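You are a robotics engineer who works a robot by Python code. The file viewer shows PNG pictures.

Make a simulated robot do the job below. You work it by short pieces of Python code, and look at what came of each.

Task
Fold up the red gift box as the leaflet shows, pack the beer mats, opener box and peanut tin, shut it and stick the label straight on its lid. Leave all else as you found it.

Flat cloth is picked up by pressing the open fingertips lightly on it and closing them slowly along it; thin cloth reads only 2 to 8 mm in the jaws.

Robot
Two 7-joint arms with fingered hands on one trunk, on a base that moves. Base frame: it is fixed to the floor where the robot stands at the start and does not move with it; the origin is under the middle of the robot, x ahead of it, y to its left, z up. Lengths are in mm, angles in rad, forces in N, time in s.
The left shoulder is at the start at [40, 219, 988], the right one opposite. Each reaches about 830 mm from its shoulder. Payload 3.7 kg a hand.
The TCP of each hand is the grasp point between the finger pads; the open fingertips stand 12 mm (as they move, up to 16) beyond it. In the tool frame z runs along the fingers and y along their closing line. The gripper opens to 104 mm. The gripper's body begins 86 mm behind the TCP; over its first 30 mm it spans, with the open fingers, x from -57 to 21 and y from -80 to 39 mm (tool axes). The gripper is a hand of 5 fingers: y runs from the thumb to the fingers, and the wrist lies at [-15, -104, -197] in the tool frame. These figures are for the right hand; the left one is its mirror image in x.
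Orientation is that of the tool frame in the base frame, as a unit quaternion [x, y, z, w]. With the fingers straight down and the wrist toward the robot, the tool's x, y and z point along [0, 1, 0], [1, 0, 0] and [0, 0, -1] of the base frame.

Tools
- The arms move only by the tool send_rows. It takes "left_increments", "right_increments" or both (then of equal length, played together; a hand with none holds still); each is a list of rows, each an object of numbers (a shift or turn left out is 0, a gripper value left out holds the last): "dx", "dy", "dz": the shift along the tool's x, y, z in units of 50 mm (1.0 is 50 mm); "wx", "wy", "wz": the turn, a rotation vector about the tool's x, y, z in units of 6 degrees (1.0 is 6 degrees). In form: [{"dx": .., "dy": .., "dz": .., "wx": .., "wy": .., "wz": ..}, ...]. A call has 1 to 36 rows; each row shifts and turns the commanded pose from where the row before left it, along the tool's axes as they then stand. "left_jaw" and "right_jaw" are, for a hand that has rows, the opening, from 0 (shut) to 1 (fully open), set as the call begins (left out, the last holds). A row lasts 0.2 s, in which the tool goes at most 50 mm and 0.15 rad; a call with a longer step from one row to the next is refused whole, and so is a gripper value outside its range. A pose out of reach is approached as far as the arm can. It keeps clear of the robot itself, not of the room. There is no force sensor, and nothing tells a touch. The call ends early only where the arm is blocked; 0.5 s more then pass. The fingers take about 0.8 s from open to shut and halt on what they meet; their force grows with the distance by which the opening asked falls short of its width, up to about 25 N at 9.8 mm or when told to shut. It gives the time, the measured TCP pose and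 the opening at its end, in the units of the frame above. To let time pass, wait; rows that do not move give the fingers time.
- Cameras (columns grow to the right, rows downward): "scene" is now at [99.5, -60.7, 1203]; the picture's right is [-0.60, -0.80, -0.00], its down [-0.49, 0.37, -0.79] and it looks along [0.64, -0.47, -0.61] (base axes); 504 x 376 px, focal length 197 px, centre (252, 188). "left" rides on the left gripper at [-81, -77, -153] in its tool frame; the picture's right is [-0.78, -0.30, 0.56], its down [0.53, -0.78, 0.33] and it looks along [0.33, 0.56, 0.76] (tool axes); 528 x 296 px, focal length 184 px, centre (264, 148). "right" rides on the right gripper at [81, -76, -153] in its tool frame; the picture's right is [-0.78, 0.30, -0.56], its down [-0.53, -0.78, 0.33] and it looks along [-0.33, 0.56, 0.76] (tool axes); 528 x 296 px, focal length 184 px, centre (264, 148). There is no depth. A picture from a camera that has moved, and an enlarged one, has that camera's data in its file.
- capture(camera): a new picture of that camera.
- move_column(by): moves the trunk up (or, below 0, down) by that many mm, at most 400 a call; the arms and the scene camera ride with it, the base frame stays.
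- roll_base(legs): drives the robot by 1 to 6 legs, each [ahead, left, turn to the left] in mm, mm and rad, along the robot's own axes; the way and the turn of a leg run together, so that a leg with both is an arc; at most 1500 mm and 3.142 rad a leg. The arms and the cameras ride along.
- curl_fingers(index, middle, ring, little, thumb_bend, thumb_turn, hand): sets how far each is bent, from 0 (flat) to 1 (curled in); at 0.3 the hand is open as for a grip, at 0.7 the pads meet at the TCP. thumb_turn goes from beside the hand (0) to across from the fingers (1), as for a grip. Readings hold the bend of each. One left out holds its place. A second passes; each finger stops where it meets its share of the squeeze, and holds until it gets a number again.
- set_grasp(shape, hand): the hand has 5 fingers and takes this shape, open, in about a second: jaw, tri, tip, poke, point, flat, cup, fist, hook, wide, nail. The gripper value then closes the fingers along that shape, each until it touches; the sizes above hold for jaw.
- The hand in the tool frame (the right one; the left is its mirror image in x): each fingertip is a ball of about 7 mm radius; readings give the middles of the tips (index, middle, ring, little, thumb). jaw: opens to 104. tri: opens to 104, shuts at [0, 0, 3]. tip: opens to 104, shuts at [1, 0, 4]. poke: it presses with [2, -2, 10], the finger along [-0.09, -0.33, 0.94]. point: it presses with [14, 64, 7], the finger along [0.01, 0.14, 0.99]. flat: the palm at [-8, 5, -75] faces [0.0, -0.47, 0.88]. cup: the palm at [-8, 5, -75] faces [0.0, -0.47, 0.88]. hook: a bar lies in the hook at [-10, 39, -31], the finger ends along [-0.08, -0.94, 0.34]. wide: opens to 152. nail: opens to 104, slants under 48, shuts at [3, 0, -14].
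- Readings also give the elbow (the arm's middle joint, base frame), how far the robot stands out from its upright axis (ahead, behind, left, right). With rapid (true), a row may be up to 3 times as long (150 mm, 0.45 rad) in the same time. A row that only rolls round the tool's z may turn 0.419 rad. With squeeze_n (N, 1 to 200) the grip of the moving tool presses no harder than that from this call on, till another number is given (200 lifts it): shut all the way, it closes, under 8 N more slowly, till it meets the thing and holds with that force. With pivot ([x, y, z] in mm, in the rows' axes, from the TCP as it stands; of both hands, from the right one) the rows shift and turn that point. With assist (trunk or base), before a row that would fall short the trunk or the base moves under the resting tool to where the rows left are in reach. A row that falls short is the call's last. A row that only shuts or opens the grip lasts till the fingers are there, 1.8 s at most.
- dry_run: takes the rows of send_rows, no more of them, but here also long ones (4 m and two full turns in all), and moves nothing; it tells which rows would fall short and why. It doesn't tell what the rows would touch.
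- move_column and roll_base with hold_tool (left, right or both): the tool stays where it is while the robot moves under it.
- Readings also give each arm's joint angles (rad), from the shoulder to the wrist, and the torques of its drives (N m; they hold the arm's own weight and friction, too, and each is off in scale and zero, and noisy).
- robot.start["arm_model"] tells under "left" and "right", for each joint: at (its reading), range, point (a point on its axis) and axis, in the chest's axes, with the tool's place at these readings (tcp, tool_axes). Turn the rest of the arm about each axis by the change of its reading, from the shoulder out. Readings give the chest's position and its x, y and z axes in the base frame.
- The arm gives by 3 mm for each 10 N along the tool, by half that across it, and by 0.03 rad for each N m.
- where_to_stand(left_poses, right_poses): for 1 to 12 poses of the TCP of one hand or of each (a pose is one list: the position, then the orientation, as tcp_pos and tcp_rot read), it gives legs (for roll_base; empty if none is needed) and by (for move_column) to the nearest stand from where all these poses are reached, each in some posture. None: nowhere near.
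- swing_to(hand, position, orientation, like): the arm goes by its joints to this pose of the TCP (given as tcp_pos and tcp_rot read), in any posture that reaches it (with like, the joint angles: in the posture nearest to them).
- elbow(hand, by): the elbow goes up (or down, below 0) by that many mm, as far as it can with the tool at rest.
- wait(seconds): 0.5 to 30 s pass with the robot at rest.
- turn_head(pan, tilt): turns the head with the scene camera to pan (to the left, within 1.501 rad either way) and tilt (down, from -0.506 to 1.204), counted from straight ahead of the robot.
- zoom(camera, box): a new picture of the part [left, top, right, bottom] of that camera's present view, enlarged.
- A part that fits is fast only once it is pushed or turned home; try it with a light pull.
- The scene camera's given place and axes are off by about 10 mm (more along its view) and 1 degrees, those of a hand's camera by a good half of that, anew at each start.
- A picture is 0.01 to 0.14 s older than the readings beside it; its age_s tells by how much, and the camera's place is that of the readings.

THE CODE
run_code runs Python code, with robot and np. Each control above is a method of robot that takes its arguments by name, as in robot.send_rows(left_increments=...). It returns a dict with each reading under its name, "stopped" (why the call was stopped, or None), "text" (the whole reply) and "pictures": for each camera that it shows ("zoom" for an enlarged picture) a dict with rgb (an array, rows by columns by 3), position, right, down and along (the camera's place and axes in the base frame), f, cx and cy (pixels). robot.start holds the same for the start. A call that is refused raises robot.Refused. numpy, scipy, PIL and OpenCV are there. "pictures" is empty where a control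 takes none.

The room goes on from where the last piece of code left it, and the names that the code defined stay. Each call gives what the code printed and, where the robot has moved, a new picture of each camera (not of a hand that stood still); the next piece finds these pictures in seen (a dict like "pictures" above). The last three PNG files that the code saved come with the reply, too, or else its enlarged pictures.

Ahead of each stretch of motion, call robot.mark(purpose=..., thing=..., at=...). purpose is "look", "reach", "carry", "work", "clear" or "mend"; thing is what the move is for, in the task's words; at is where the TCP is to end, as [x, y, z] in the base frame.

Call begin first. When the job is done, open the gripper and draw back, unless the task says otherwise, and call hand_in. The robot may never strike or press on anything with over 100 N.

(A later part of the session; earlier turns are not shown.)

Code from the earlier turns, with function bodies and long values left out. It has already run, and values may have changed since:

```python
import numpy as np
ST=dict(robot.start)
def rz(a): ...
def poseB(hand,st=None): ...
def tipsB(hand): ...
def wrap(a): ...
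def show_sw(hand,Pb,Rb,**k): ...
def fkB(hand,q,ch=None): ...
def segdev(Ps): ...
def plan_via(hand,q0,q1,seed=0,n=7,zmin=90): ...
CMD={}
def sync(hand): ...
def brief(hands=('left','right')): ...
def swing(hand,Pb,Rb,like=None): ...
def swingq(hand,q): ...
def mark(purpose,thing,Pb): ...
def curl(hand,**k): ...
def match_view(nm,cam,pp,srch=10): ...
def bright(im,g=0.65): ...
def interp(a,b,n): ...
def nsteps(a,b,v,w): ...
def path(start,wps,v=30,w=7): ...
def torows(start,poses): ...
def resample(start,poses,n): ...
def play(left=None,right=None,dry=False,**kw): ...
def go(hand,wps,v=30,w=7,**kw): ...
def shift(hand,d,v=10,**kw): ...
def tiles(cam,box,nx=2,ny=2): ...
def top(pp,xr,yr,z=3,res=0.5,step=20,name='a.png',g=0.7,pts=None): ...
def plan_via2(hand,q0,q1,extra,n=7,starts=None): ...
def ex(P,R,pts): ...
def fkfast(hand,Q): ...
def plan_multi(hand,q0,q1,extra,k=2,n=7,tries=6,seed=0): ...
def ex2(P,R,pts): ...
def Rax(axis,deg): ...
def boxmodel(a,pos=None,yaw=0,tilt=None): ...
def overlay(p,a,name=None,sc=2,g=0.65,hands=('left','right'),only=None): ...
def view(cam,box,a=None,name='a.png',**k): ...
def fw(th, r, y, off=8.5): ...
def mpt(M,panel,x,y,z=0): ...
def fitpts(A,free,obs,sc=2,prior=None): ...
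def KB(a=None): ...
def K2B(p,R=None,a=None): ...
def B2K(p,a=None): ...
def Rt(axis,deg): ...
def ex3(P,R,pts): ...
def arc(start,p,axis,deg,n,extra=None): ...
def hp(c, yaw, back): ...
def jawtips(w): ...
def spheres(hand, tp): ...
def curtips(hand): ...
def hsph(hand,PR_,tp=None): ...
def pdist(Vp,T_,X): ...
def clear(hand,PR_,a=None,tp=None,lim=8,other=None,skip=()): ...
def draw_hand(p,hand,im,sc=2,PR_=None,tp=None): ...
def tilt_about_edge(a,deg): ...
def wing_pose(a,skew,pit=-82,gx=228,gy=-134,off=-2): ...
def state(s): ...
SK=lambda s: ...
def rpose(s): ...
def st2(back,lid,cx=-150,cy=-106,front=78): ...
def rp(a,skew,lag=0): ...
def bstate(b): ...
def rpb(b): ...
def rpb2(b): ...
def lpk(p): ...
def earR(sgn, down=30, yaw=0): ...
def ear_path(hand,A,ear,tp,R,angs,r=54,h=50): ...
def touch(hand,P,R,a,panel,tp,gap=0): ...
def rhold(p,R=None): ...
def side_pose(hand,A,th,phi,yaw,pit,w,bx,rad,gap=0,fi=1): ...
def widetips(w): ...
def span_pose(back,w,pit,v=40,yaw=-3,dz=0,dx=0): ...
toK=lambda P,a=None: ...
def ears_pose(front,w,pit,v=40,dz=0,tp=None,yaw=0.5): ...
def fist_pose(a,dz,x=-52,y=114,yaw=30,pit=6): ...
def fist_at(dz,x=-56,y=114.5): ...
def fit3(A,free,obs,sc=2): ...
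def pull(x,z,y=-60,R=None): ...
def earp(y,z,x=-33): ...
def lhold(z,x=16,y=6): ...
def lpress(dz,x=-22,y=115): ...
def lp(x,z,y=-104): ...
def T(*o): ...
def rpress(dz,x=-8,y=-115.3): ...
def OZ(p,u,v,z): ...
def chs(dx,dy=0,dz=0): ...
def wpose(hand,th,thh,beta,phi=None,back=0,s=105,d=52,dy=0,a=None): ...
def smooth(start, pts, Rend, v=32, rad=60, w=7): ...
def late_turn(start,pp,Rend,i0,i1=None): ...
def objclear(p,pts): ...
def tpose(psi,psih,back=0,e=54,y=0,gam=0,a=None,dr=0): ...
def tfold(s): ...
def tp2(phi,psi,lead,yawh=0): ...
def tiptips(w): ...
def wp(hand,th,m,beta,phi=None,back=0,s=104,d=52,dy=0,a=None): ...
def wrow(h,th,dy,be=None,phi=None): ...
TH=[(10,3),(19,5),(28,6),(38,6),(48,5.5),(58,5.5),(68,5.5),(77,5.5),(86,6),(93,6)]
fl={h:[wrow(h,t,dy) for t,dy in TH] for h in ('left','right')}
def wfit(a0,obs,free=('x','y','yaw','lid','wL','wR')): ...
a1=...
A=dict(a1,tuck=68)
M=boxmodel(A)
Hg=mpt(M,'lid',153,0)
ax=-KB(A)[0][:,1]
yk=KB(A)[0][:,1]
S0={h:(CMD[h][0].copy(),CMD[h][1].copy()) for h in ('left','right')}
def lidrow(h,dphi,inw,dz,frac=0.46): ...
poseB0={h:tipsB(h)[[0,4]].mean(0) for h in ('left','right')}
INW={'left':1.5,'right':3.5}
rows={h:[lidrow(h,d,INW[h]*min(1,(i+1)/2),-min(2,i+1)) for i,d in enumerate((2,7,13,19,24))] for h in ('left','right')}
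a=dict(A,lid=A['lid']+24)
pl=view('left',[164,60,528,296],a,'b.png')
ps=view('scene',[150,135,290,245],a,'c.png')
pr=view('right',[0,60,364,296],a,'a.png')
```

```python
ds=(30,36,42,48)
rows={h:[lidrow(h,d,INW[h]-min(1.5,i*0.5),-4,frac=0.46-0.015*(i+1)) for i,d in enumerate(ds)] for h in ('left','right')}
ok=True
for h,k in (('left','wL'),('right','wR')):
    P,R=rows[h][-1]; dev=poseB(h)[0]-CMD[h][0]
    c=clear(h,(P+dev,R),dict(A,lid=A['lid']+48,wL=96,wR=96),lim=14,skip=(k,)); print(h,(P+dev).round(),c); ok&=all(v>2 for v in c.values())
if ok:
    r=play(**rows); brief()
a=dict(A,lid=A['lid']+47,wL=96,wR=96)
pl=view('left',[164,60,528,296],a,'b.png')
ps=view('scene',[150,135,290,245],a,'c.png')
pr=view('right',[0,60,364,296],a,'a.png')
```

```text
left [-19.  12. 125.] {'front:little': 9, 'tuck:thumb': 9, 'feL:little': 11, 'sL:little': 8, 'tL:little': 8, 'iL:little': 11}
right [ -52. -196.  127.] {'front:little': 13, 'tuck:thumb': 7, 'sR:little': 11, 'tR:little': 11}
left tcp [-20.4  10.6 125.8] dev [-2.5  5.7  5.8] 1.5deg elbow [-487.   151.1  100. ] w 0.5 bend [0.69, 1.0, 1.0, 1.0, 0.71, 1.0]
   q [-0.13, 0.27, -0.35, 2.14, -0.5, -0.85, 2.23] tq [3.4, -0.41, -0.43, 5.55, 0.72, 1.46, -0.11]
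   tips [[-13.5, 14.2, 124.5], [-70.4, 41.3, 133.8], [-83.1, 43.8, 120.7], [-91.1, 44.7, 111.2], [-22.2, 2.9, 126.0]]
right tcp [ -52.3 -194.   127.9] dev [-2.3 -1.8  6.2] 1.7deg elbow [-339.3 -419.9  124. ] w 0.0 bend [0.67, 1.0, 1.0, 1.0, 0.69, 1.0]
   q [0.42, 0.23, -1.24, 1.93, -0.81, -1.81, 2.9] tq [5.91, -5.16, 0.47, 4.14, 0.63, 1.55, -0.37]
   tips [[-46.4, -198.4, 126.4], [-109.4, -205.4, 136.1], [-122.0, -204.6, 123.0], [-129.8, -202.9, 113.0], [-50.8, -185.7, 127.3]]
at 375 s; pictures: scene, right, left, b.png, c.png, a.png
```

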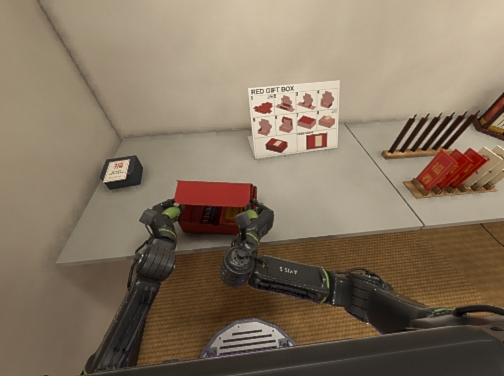

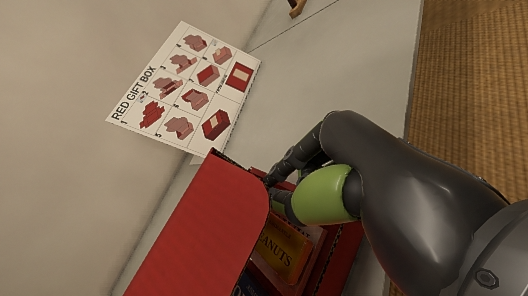

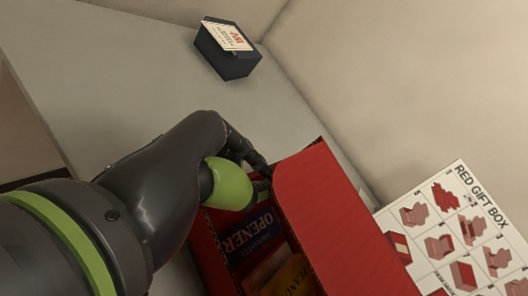

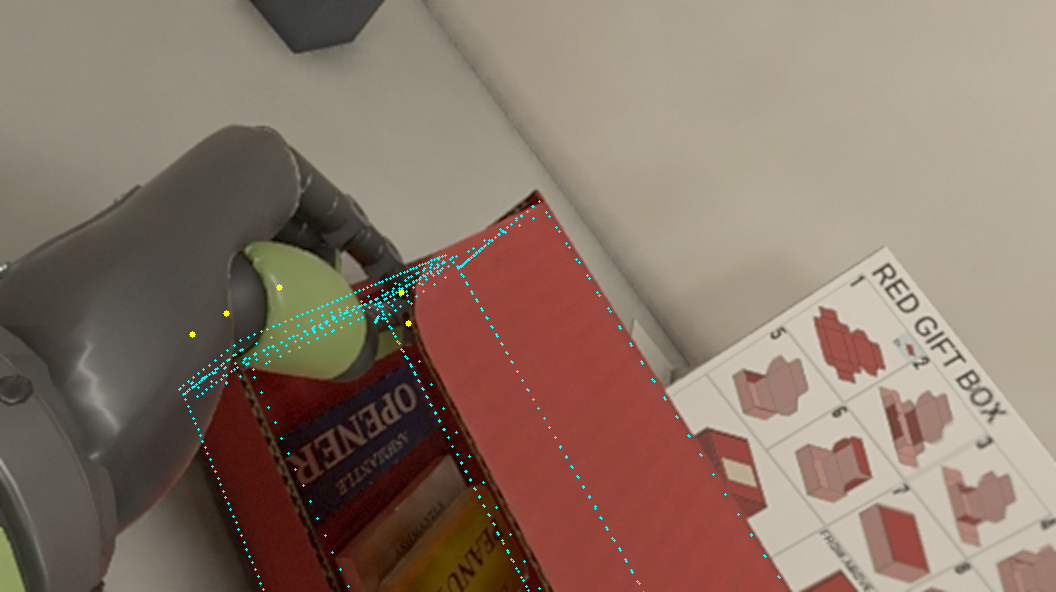

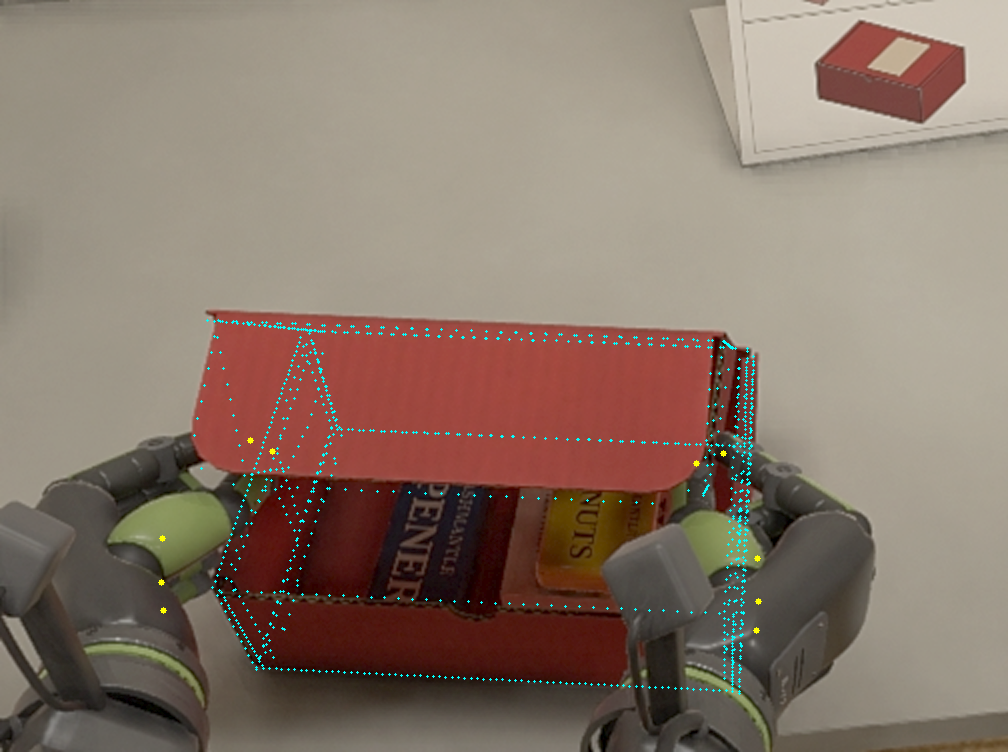

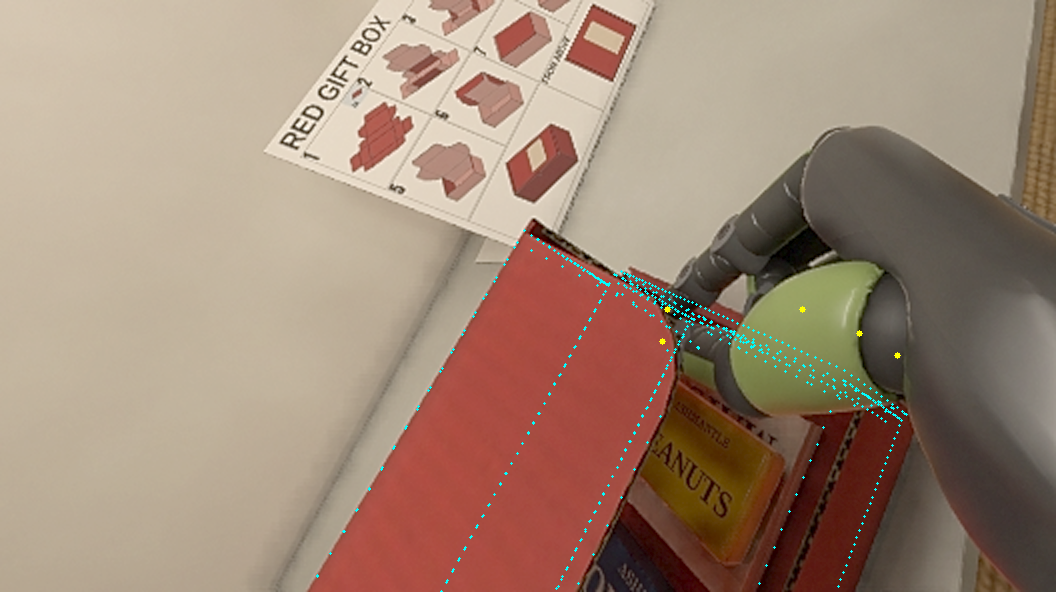

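```python
A['lid']=44; A['wL']=A['wR']=89.5
xk=KB(A)[0][:,0]
Q={h:poseB(h) for h in ('left','right')}; sgn={'left':1,'right':-1}
offs={'left':np.array([1,-1,-1.]),'right':np.array([1.5,-1,-1.5])}
e1={h:(Q[h][0]+offs[h]+sgn[h]*yk*5.5+[0,0,-1],CMD[h][1]) for h in Q}
r=play(**{h:path(CMD[h],[e1[h]],v=6) for h in Q}); brief()
mark('clear','wings of the red gift box lid',e1['right'][0]-xk*45)
rows={h:[e1[h],e1[h],e1[h],(e1[h][0]-xk*4+[0,0,2],e1[h][1]),(e1[h][0]-xk*15+[0,0,3]+sgn[h]*yk*1,e1[h][1]),(e1[h][0]-xk*30+[0,0,3]+sgn[h]*yk*5,e1[h][1])] for h in Q}
for h in Q: print(h,[clear(h,p,A,tp=tiptips(16),lim=8) for p in rows[h][-3:]])
```

```text
left tcp [-19.1  17.6 127.9] dev [-0.7  2.6  4.1] 1.4deg elbow [-489.4  160.5  105.4] w 0.5 bend [0.7, 1.0, 1.0, 1.0, 0.71, 1.0]
   q [-0.13, 0.3, -0.33, 2.15, -0.46, -0.86, 2.22] tq [3.11, 1.47, 0.66, 6.55, 0.35, 1.15, -0.05]
   tips [[-12.2, 21.2, 126.6], [-69.1, 48.4, 136.0], [-81.7, 51.0, 122.9], [-89.8, 51.9, 113.4], [-20.6, 11.3, 128.2]]
right tcp [ -54.8 -201.2  129.5] dev [-3.1 -0.8  4.1] 1.4deg elbow [-356.6 -423.5  120.2] w 0.0 bend [0.68, 1.0, 1.0, 1.0, 0.7, 1.0]
   q [0.37, 0.24, -1.18, 1.97, -0.84, -1.77, 2.85] tq [6.16, -4.39, 1.12, 4.9, 0.18, 1.22, -0.31]
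   tips [[-49.1, -205.5, 129.8], [-111.8, -212.8, 138.0], [-124.5, -212.2, 125.0], [-132.4, -210.5, 114.9], [-53.4, -192.9, 128.8]]
left [{'wL:index_tip': 1}, {'wL:thumb_tip': 8, 'wL:index_tip': 2}, {'wL:index_tip': 7}]
right [{'wR:thumb_tip': 3, 'wR:index_tip': 6, 'wR:thumb': 4}, {'wR:thumb_tip': 2, 'wR:index_tip': 7, 'wR:thumb': 7}, {'wR:thumb_tip': 7}]
at 376 s; pictures: scene, right, left
```

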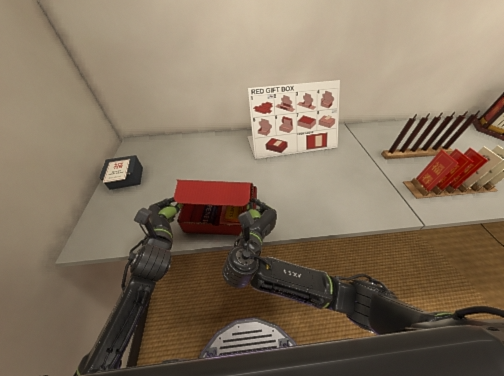

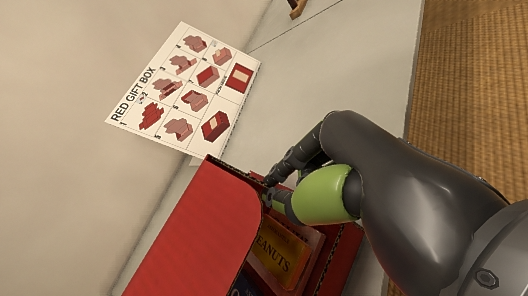

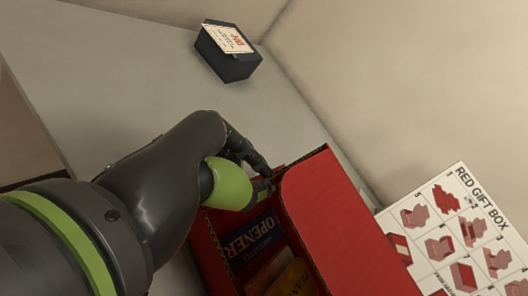

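```python
r=play(left=[CMD['left']],right=[CMD['right']],left_jaw=0.2,right_jaw=0.2); print(ST['left_width'],ST['right_width'])
if min(ST['left_width'],ST['right_width'])>10:
    r=play(**{h:rows[h][3:] for h in rows}); brief()
pl=view('left',[164,60,528,296],A,'b.png')
ps=view('scene',[150,135,290,245],A,'c.png')
pr=view('right',[0,60,364,296],A,'a.png')
```

```text
21.5 22.4
left tcp [-49.1  24.7 126.6] dev [-1.8 -0.2 -0.2] 0.3deg elbow [-519.3  171.9  113.7] w 21.5 bend [0.61, 0.93, 0.95, 0.96, 0.63, 1.0]
   q [-0.23, 0.34, -0.31, 2.24, -0.45, -0.85, 2.23] tq [4.11, 1.86, 2.61, 6.57, -0.86, 1.09, 0.18]
   tips [[-37.1, 37.4, 122.3], [-91.3, 49.5, 134.0], [-104.0, 51.0, 120.7], [-114.4, 52.0, 111.4], [-56.8, 7.8, 128.2]]
right tcp [ -84.2 -197.3  132.1] dev [-2.2  3.   3.7] 0.3deg elbow [-395.6 -411.2  109.1] w 22.4 bend [0.61, 0.93, 0.95, 0.96, 0.61, 1.0]
   q [0.22, 0.21, -1.13, 2.04, -0.96, -1.73, 2.77] tq [6.34, -2.06, 1.77, 4.85, -0.93, 0.31, 0.0]
   tips [[-76.4, -213.2, 127.6], [-132.1, -206.0, 138.0], [-146.1, -203.7, 125.9], [-154.2, -203.5, 117.2], [-85.8, -178.8, 133.6]]
at 380 s; pictures: scene, right, left, b.png, c.png, a.png
```

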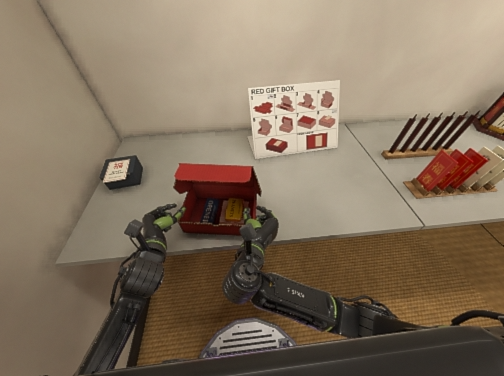

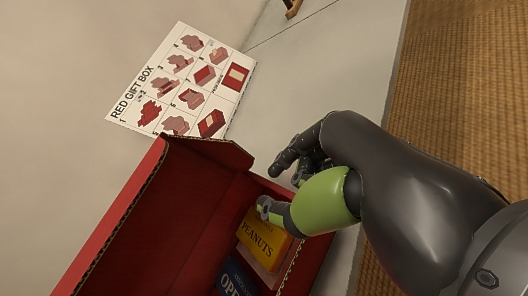

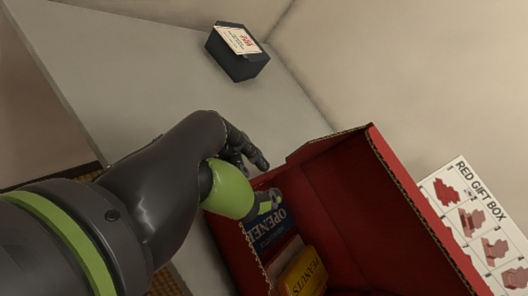

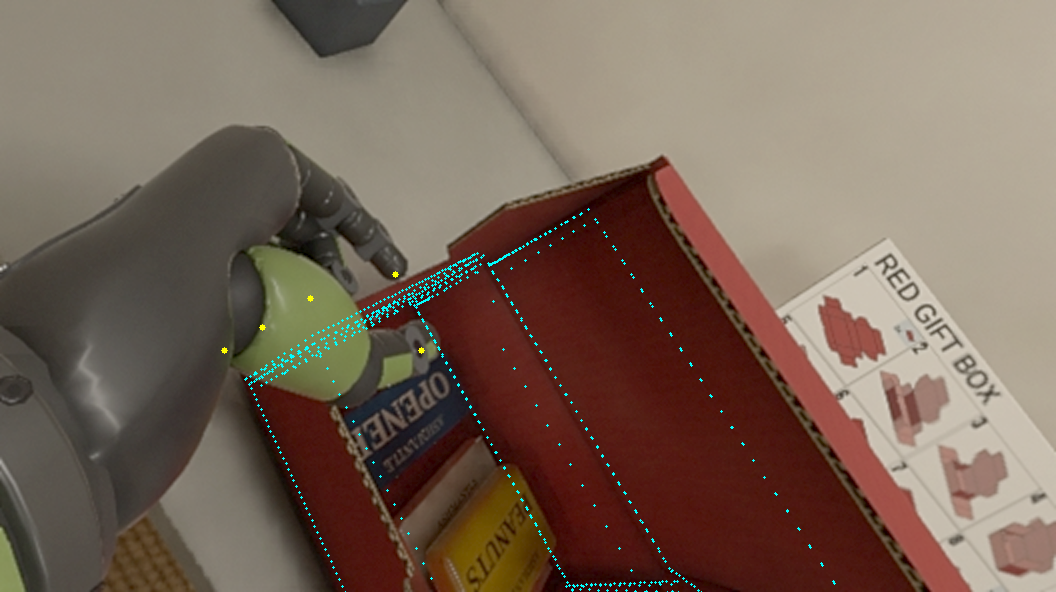

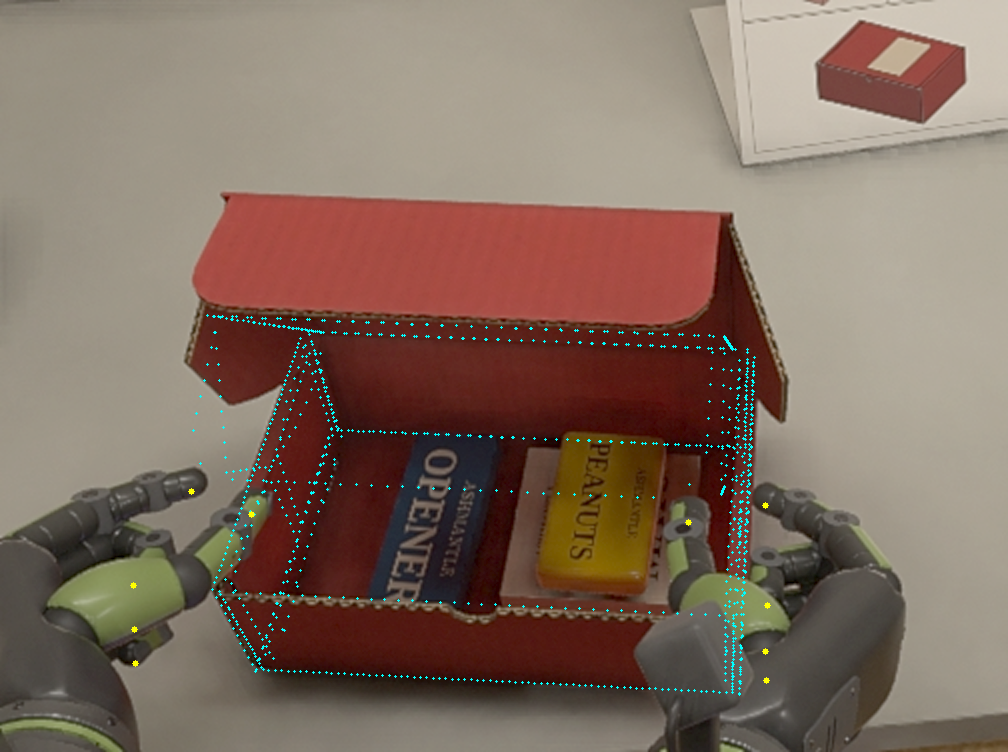

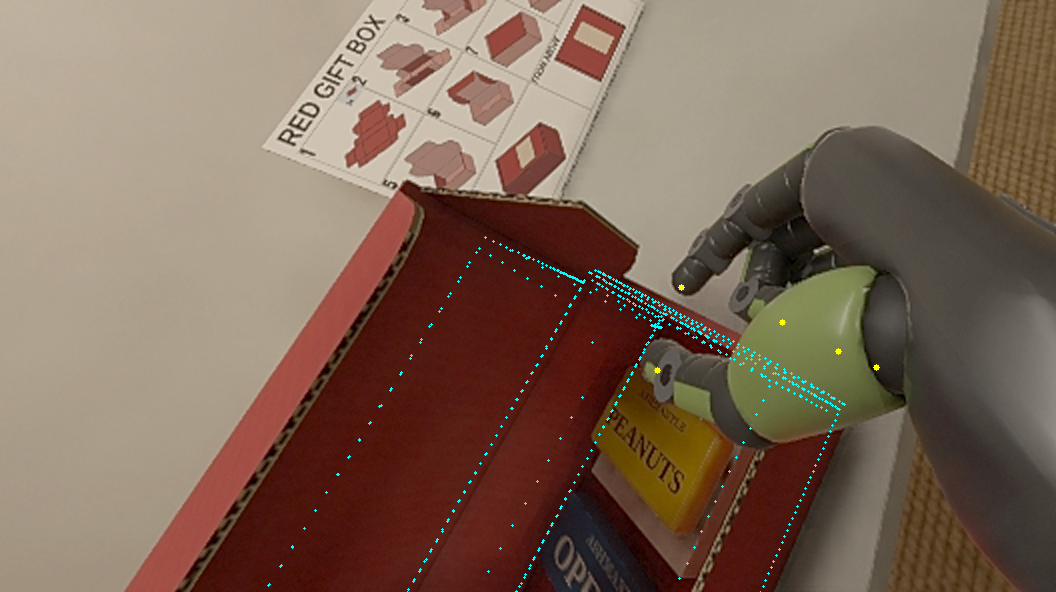

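```python
A=fitpts(dict(A,lid=24,wL=62,wR=62,tuck=68),['x','y','yaw','lid','wL','wR','tuck'],[(ps,'wL',272,176,185,362),(ps,'wL',218,176,230,405),(ps,'wR',272,-176,787,381),(ps,'wR',218,-176,782,420),(ps,'lid',302,108.5,222,194),(ps,'lid',302,-108.5,733,213),(ps,'front',-152,116.5,217,590),(ps,'front',-76,116.5,258,668),(ps,'tuck',373,-84,665,327),
 (pl,'wL',272,176,506,206),(pl,'wL',218,176,448,246),(pl,'lid',302,108.5,663,157),(pr,'wR',272,-176,583,202),(pr,'wR',218,-176,638,246),(pr,'lid',302,-108.5,407,182)])
pl=view('left',[200,100,450,296],A,'b.png')
ps=view('scene',[165,155,275,245],A,'c.png')
pr=view('right',[100,100,350,296],A,'a.png')
```

```text
{'x': -4.8, 'y': -94.8, 'yaw': -9.8, 'lid': 24.4, 'wL': 75.3, 'wR': 64.7, 'tuck': 63.8} res [2.0, 1.8, 1.7, 2.7, 1.8, 2.8, 1.1, 2.6, 3.3, 2.2, 3.0, 4.6, 3.5, 3.7, 4.4]
at 380 s; pictures: b.png, c.png, a.png
```

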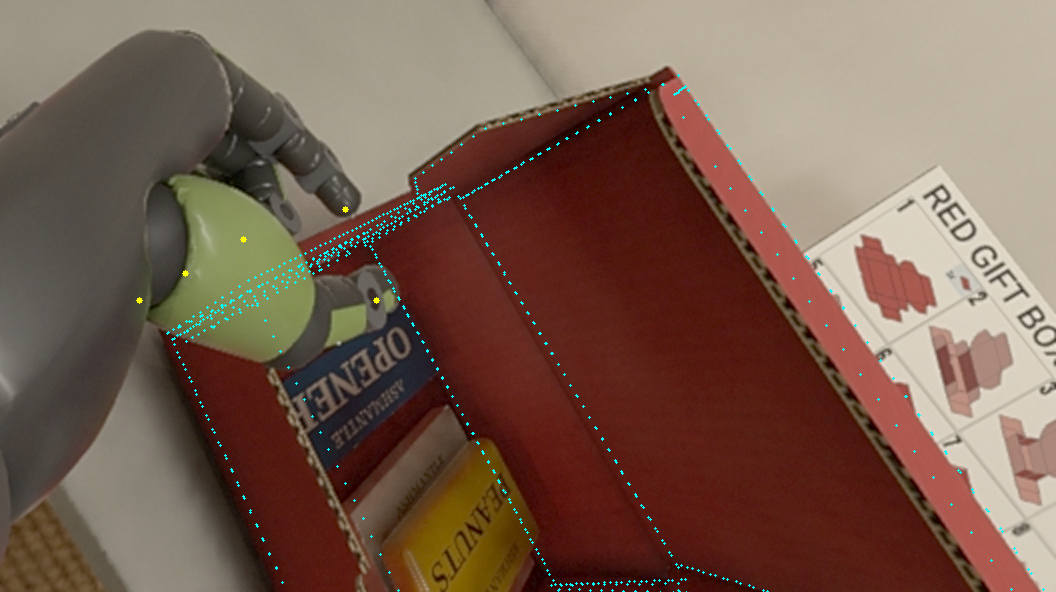

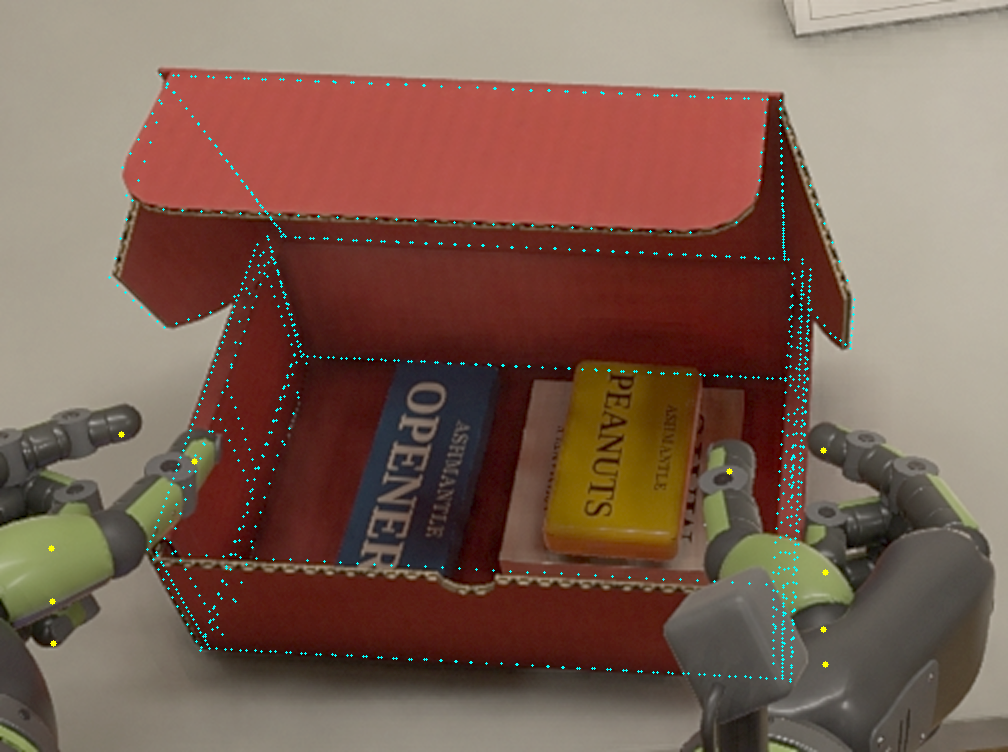

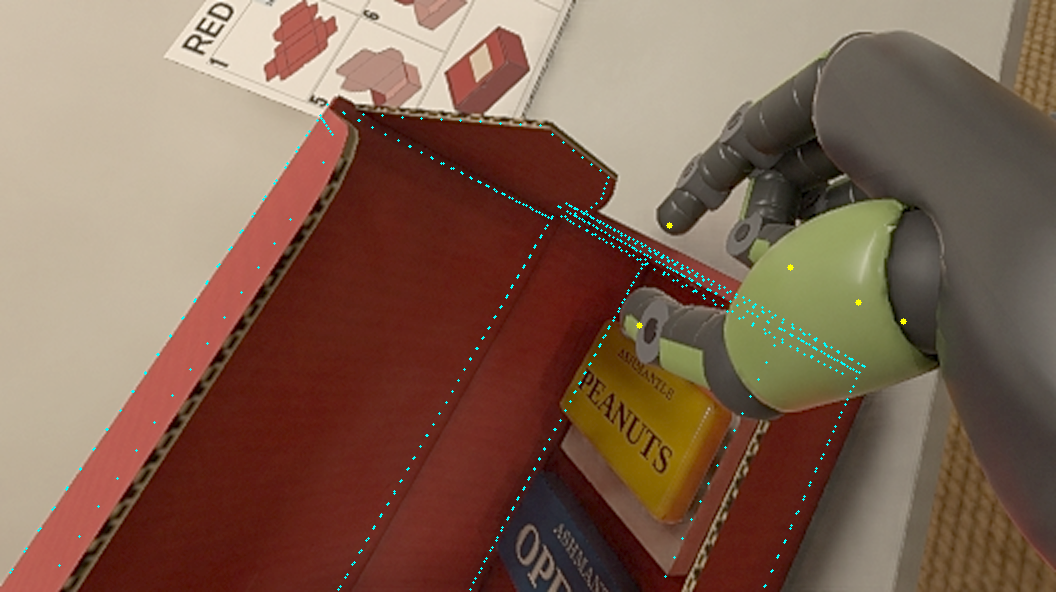

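```python
SW,DW=107,52; BG=44
offs={'left':np.array([1,-1,-1.]),'right':np.array([2,-2,-2.5])}
th0={'left':A['wL'],'right':A['wR']}
def wq(h,th,m,be,phi,dy=0,dz=0,back=0):
    P,R=wp(h,th,m,be,phi,back=back,s=SW,d=DW,dy=dy); return P+offs[h]+[0,0,dz],R
mg={h:32-(96-th0[h])*0.8 for h in th0}
app={}
for h in th0:
    g=wq(h,th0[h],mg[h],BG,A['lid']); pre=wq(h,th0[h],mg[h],BG,A['lid'],back=32)
    pp=smooth(CMD[h],[pre[0],g[0]],g[1],v=14,rad=18); app[h]=late_turn(CMD[h],pp,g[1],-1,len(pp)-3)
    print(h,len(pp),g[0].round(),[(i,clear(h,p,A,tp=tiptips(34),lim=9)) for i,p in enumerate(app[h]) if clear(h,p,A,tp=tiptips(34),lim=9)])
seq=[(0,21,BG-2,0,1),(0.1,17,BG-4,0.5,2),(0.35,14,BG-6,2,2),(0.6,14,BG-6,3.5,2),(0.85,14,BG-6,5,1),(1,15,BG-6,6,0),(1,21,BG-3,6,-1),(1,28,BG+1,6,-3),(1,35,BG+5,6,-4),(1,41,BG+9,6,-4),(1,47,BG+13,5,-4),(1,52,BG+16,4,-4)]
fold2={h:[wq(h,th0[h]+(95-th0[h])*f,mg[h]+(32-mg[h])*f,be,phi,dy,dz) for f,phi,be,dy,dz in seq] for h in th0}
for h,k in (('left','wL'),('right','wR')):
    p=wp(h,94,32,BG+16,52,s=SW,d=DW); print(h,p[0].round(),clear(h,p,dict(A,lid=52,wL=94,wR=94),tp=tiptips(3),lim=12))
play(left=resample(CMD['left'],app['left'],8)+fold2['left'],right=resample(CMD['right'],app['right'],8)+fold2['right'],dry=True)
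```

```text
left 8 [ 11.  27. 165.] []
right 8 [ -28. -227.  165.] []
left [-22.  16. 115.] {'front:little': 6, 'front:ring': 10, 'feL:little': 6, 'feL:ring': 8, 'wL:index': 10, 'wL:thumb_tip': -2, 'wL:index_tip': -2, 'wL:thumb': -2, 'sL:little': 3, 'sL:ring': 3, 'tL:little': 3, 'tL:ring': 3, 'iL:little': 11, 'iL:ring': 9}
right [ -58. -194.  115.] {'front:little': 6, 'front:ring': 10, 'feR:little': 6, 'feR:ring': 8, 'wR:index': 10, 'wR:thumb_tip': -2, 'wR:index_tip': -2, 'wR:thumb': -2, 'sR:little': 3, 'sR:ring': 3, 'tR:little': 3, 'tR:ring': 3, 'iR:little': 11, 'iR:ring': 8}
every row is in reach
left fingertips at the last pose, as now bent (base frame): [[600.0, -174.0, 887.0], [554.0, -141.0, 890.0], [543.0, -136.0, 876.0], [536.0, -131.0, 866.0], [570.0, -192.0, 893.0]]
right fingertips at the last pose, as now bent (base frame): [[488.0, -376.0, 888.0], [435.0, -353.0, 890.0], [425.0, -348.0, 876.0], [418.0, -345.0, 866.0], [487.0, -341.0, 894.0]]
at 380 s; pictures: scene
```

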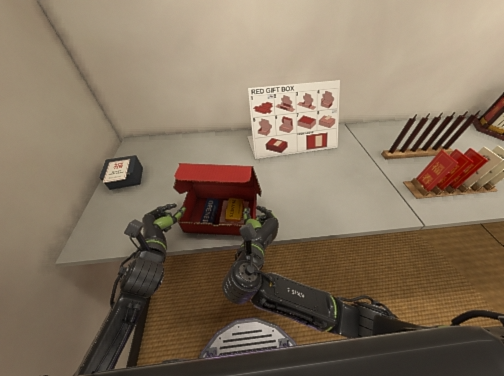

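```python
BG=48
for h,k in (('left','wL'),('right','wR')):
    p=wp(h,94,32,67,51,s=SW,d=DW); print(h,p[0].round(),clear(h,p,dict(A,lid=51,wL=94,wR=94),tp=tiptips(3),lim=12,skip=(k,)))
for h in th0:
    g=wq(h,th0[h],mg[h],BG,A['lid']); pre=wq(h,th0[h],mg[h],BG,A['lid'],back=32)
    pp=smooth(CMD[h],[pre[0],g[0]],g[1],v=14,rad=18); app[h]=late_turn(CMD[h],pp,g[1],-1,len(pp)-3)
    print(h,len(pp),[(i,clear(h,p,A,tp=tiptips(34),lim=9)) for i,p in enumerate(app[h]) if clear(h,p,A,tp=tiptips(34),lim=9)])
mark('mend','wings of the red gift box lid',app['right'][-1][0])
r=play(**app,left_jaw=0.33,right_jaw=0.33); brief()
pl=view('left',[170,100,420,296],A,'b.png')
pr=view('right',[110,100,360,296],A,'a.png')
```

```text
left [-21.  16. 118.] {'front:little': 9, 'tuck:thumb': 7, 'feL:little': 10, 'feL:ring': 12, 'sL:little': 5, 'sL:ring': 8, 'tL:little': 5, 'tL:ring': 8}
right [ -58. -194.  118.] {'front:little': 9, 'tuck:thumb': 7, 'feR:little': 10, 'feR:ring': 12, 'sR:little': 5, 'sR:ring': 8, 'tR:little': 5, 'tR:ring': 8, 'iR:ring': 12}
left 8 []
right 8 []
left tcp [ 10.3  27.4 165.3] dev [-1.2  0.9  0.1] 0.3deg elbow [-412.1  206.4  125.1] w 33.6 bend [0.57, 0.93, 0.95, 0.96, 0.57, 1.0]
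   q [0.13, 0.46, -0.38, 2.18, -0.17, -1.13, 1.96] tq [7.14, 2.79, 3.68, 5.5, -0.77, 0.89, 0.12]
   tips [[26.9, 44.5, 162.4], [-28.4, 53.6, 181.8], [-41.8, 59.0, 170.5], [-52.8, 62.9, 162.6], [-2.7, 5.7, 165.6]]
right tcp [ -29.9 -224.5  166.2] dev [-2.   2.   1.2] 0.2deg elbow [-354.1 -420.9  119.1] w 35.5 bend [0.56, 0.93, 0.95, 0.96, 0.57, 1.0]
   q [0.34, 0.22, -0.95, 2.09, -0.78, -1.7, 2.25] tq [7.41, -1.25, 2.26, 5.12, -0.9, 0.47, -0.01]
   tips [[-18.8, -245.9, 165.6], [-73.4, -235.3, 181.2], [-90.5, -238.2, 172.0], [-99.6, -241.6, 165.0], [-36.2, -199.8, 162.7]]
at 382 s; pictures: scene, right, left, b.png, a.png
```

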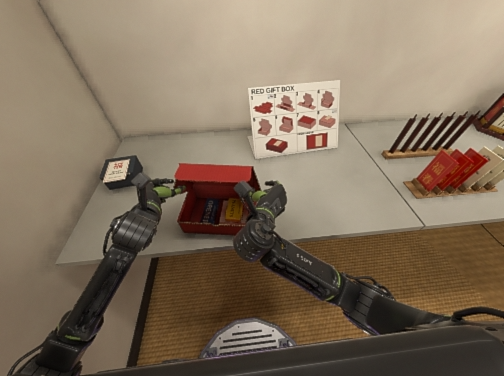

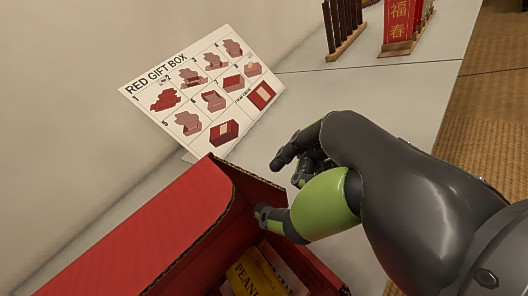

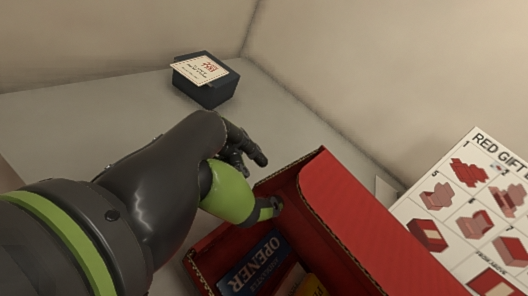

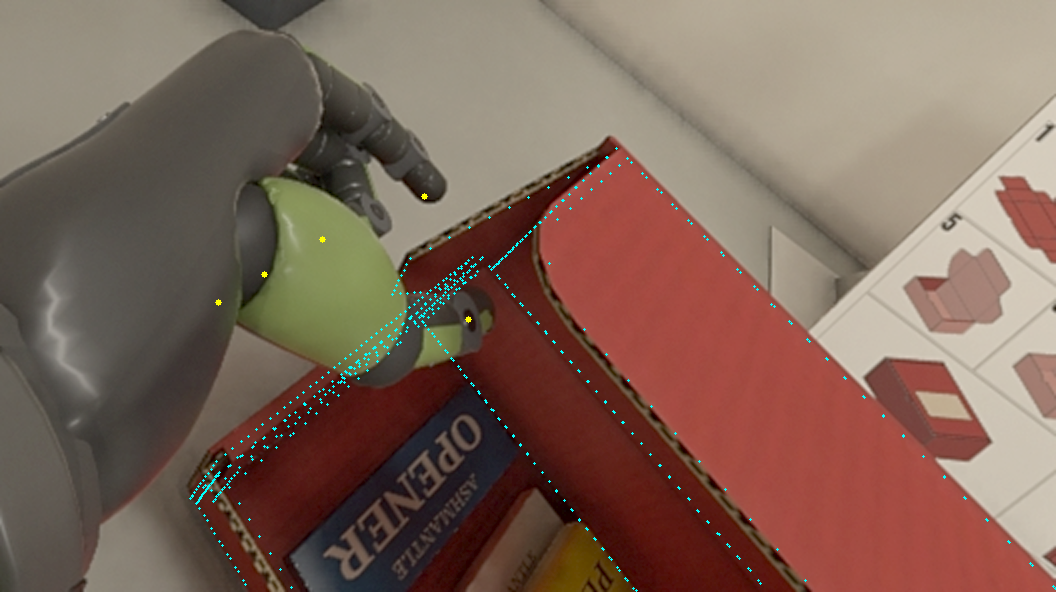

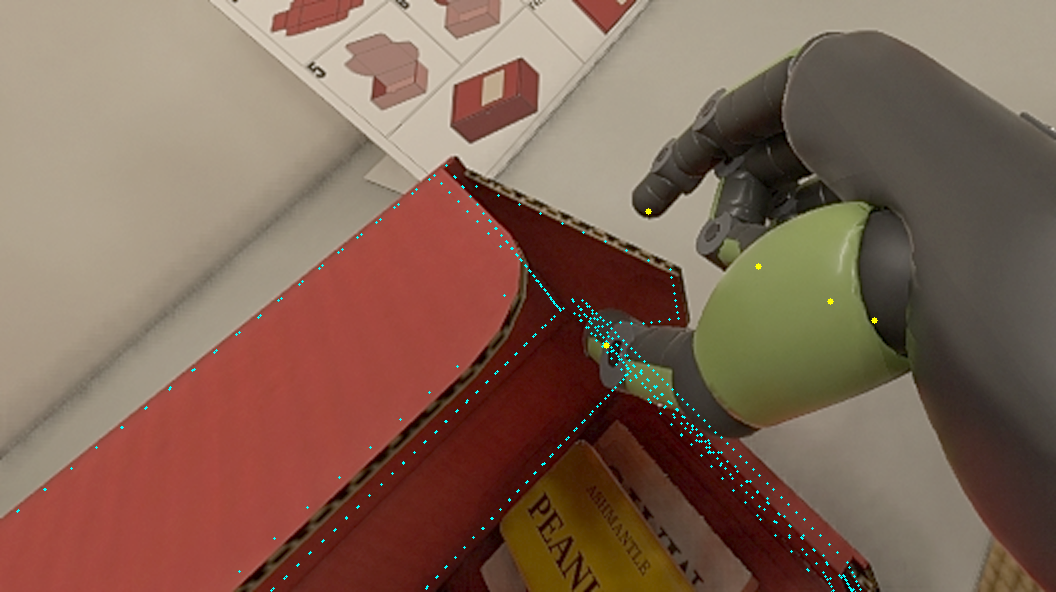

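```python
r=play(left=[CMD['left']],right=[CMD['right']],left_jaw=0,right_jaw=0,squeeze_n=16); print(ST['left_width'],ST['right_width'])
for h,k,sg in (('left','wL',1),('right','wR',-1)):
    Rw,tw=boxmodel(A)[k][1]; print(h,((tipsB(h)[[0,4]]-tw)@Rw-[153,sg*108.5,0]).round(1).tolist())
seq=[(0,21,BG-2,0,1),(0.1,17,BG-4,0.5,2),(0.35,14,BG-6,2,2),(0.6,14,BG-6,3.5,2),(0.85,14,BG-6,5,1),(1,15,BG-6,6,0),(1,21,BG-2,6,-1),(1,28,BG+3,6,-3),(1,35,BG+8,6,-4),(1,41,BG+12,6,-4),(1,46,BG+16,5,-4),(1,51,BG+19,3,-4)]
fold2={h:[wq(h,th0[h]+(95-th0[h])*f,mg[h]+(32-mg[h])*f,be,phi,dy,dz) for f,phi,be,dy,dz in seq] for h in th0}
if max(ST['left_width'],ST['right_width'])<6:
    mark('work','wings of the red gift box lid',fold2['right'][5][0])
    r=play(**{h:fold2[h][:6] for h in th0}); brief()
a=dict(A,lid=15,wL=95,wR=95)
pl=view('left',[170,100,420,296],a,'b.png')
ps=view('scene',[165,145,275,245],a,'c.png')
pr=view('right',[110,100,360,296],a,'a.png')
```

```text
0.8 0.0
left [[105.9, 50.3, -6.5], [107.4, 53.8, 4.9]]
right [[106.3, -50.0, -4.5], [107.6, -54.0, 9.4]]
left tcp [ 21.4   6.4 178.7] dev [1.  5.3 1.2] 1.6deg elbow [-382.4  168.8  118.6] w 1.6 bend [0.66, 1.0, 1.0, 1.0, 0.71, 1.0]
   q [0.22, 0.33, -0.36, 2.17, -0.08, -1.33, 2.04] tq [8.06, -2.66, -0.54, 6.76, 1.78, 2.26, 0.02]
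   tips [[29.7, 12.5, 175.3], [-23.4, 38.7, 197.5], [-39.2, 41.5, 186.6], [-48.9, 43.7, 178.6], [21.2, 2.7, 178.5]]
right tcp [ -13.9 -198.3  178.2] dev [-1.4 -2.1  2.2] 1.6deg elbow [-352.3 -357.4  115.5] w 0.4 bend [0.67, 1.0, 1.0, 1.0, 0.68, 1.0]
   q [0.34, 0.02, -0.8, 2.03, -0.69, -1.74, 2.42] tq [9.55, -8.87, -1.63, 5.65, 1.01, 2.61, -0.21]
   tips [[-6.9, -203.9, 174.8], [-67.6, -211.9, 196.3], [-82.3, -209.2, 186.3], [-92.6, -209.7, 178.1], [-14.0, -189.9, 179.9]]
at 386 s; pictures: scene, right, left, b.png, c.png, a.png
```

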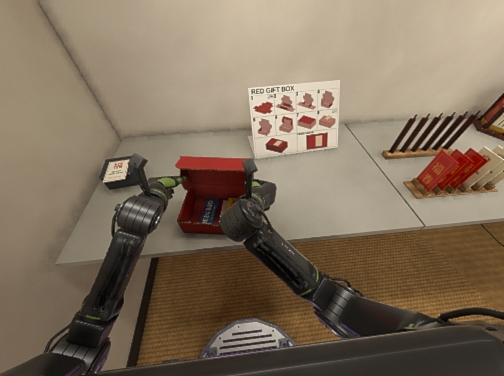

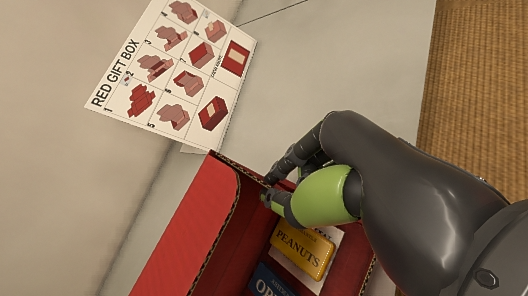

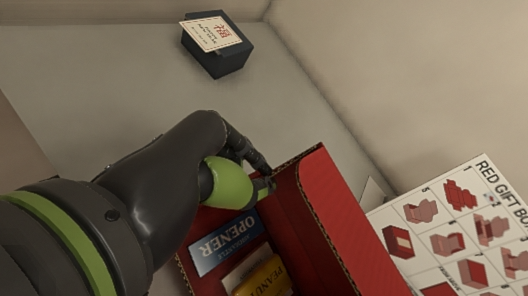

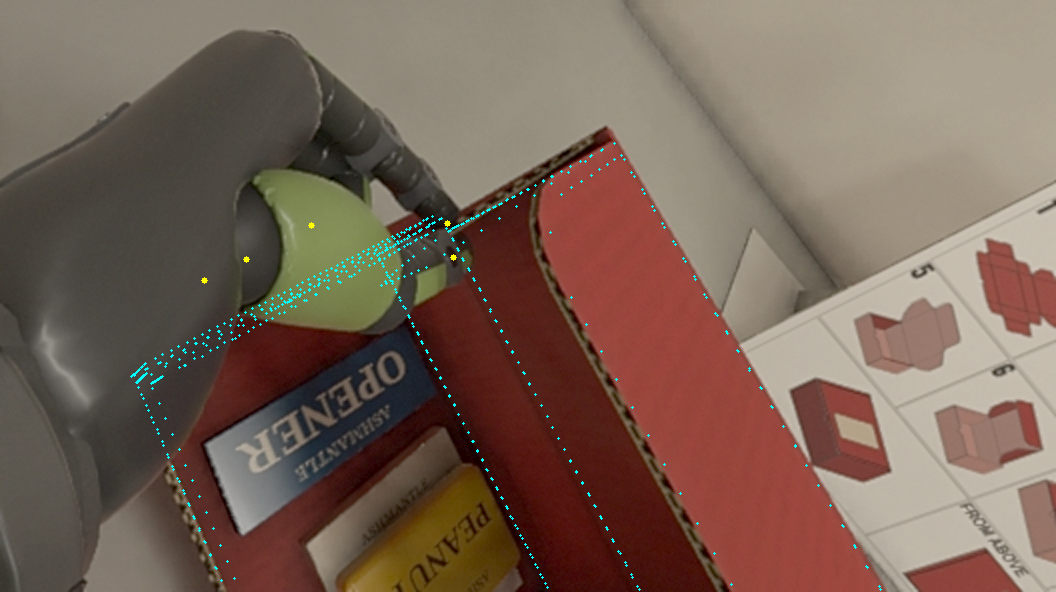

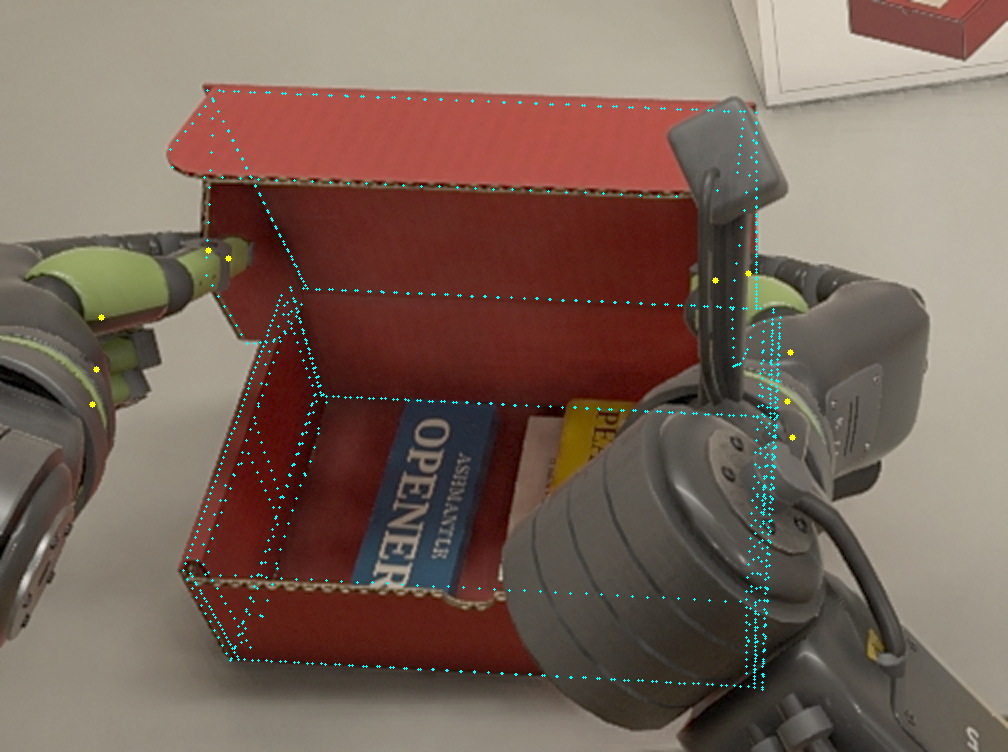

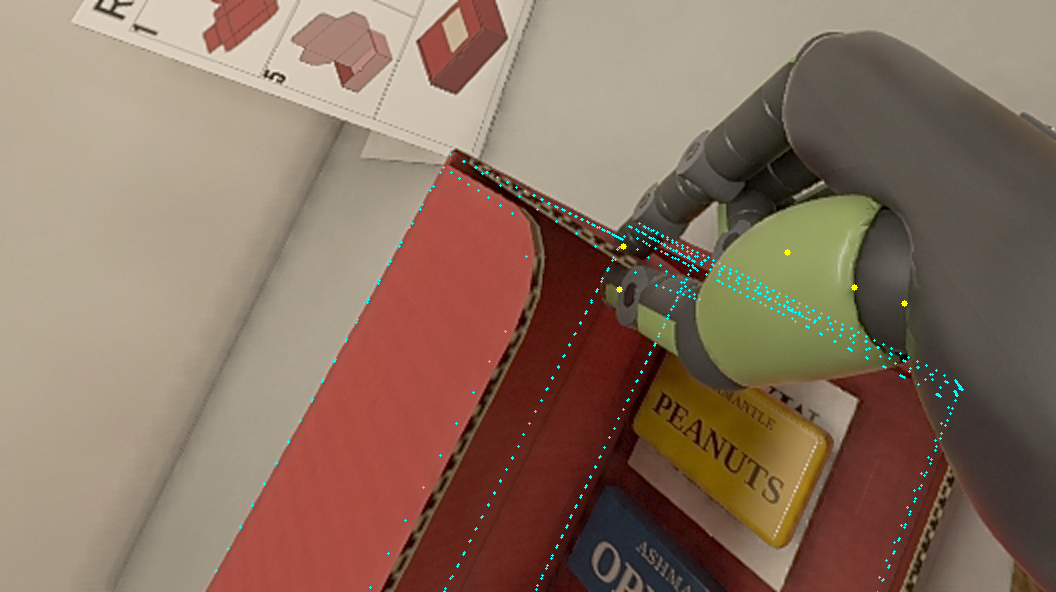

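```python
ex=[2,2,2,2,1,0]
rows={'left':[(P-yk*e,R) for (P,R),e in zip(fold2['left'][6:],ex)],'right':fold2['right'][6:]}
mark('work','lid of the red gift box',rows['right'][-1][0])
r=play(**rows); brief()
a=dict(A,lid=50,wL=92,wR=92)
pl=view('left',[170,100,420,296],a,'b.png')
ps=view('scene',[165,160,275,245],a,'c.png')
pr=view('right',[110,100,360,296],a,'a.png')
```

```text
left tcp [-21.7  15.3 117.7] dev [-0.8  4.   4.9] 1.3deg elbow [-490.4  176.   109.5] w 2.5 bend [0.69, 1.0, 1.0, 1.0, 0.71, 1.0]
   q [-0.14, 0.35, -0.3, 2.13, -0.31, -0.78, 2.22] tq [2.79, 1.6, 0.13, 5.75, 0.78, 1.09, -0.1]
   tips [[-14.1, 19.9, 115.4], [-68.3, 49.7, 125.2], [-81.6, 52.0, 111.2], [-89.5, 53.8, 101.4], [-25.0, 8.7, 114.3]]
right tcp [ -57.7 -193.2  115.9] dev [-2.8 -1.2  4.6] 1.5deg elbow [-421.4 -397.8   98.7] w 0.0 bend [0.69, 1.0, 1.0, 1.0, 0.68, 1.0]
   q [0.14, 0.16, -0.97, 1.97, -0.96, -1.49, 2.79] tq [4.94, -4.32, -0.61, 5.18, 0.44, 1.57, -0.41]
   tips [[-52.0, -196.6, 116.2], [-114.2, -209.1, 123.0], [-126.3, -208.4, 109.8], [-135.4, -206.0, 100.4], [-58.8, -181.7, 115.3]]
at 388 s; pictures: scene, right, left, b.png, c.png, a.png
```

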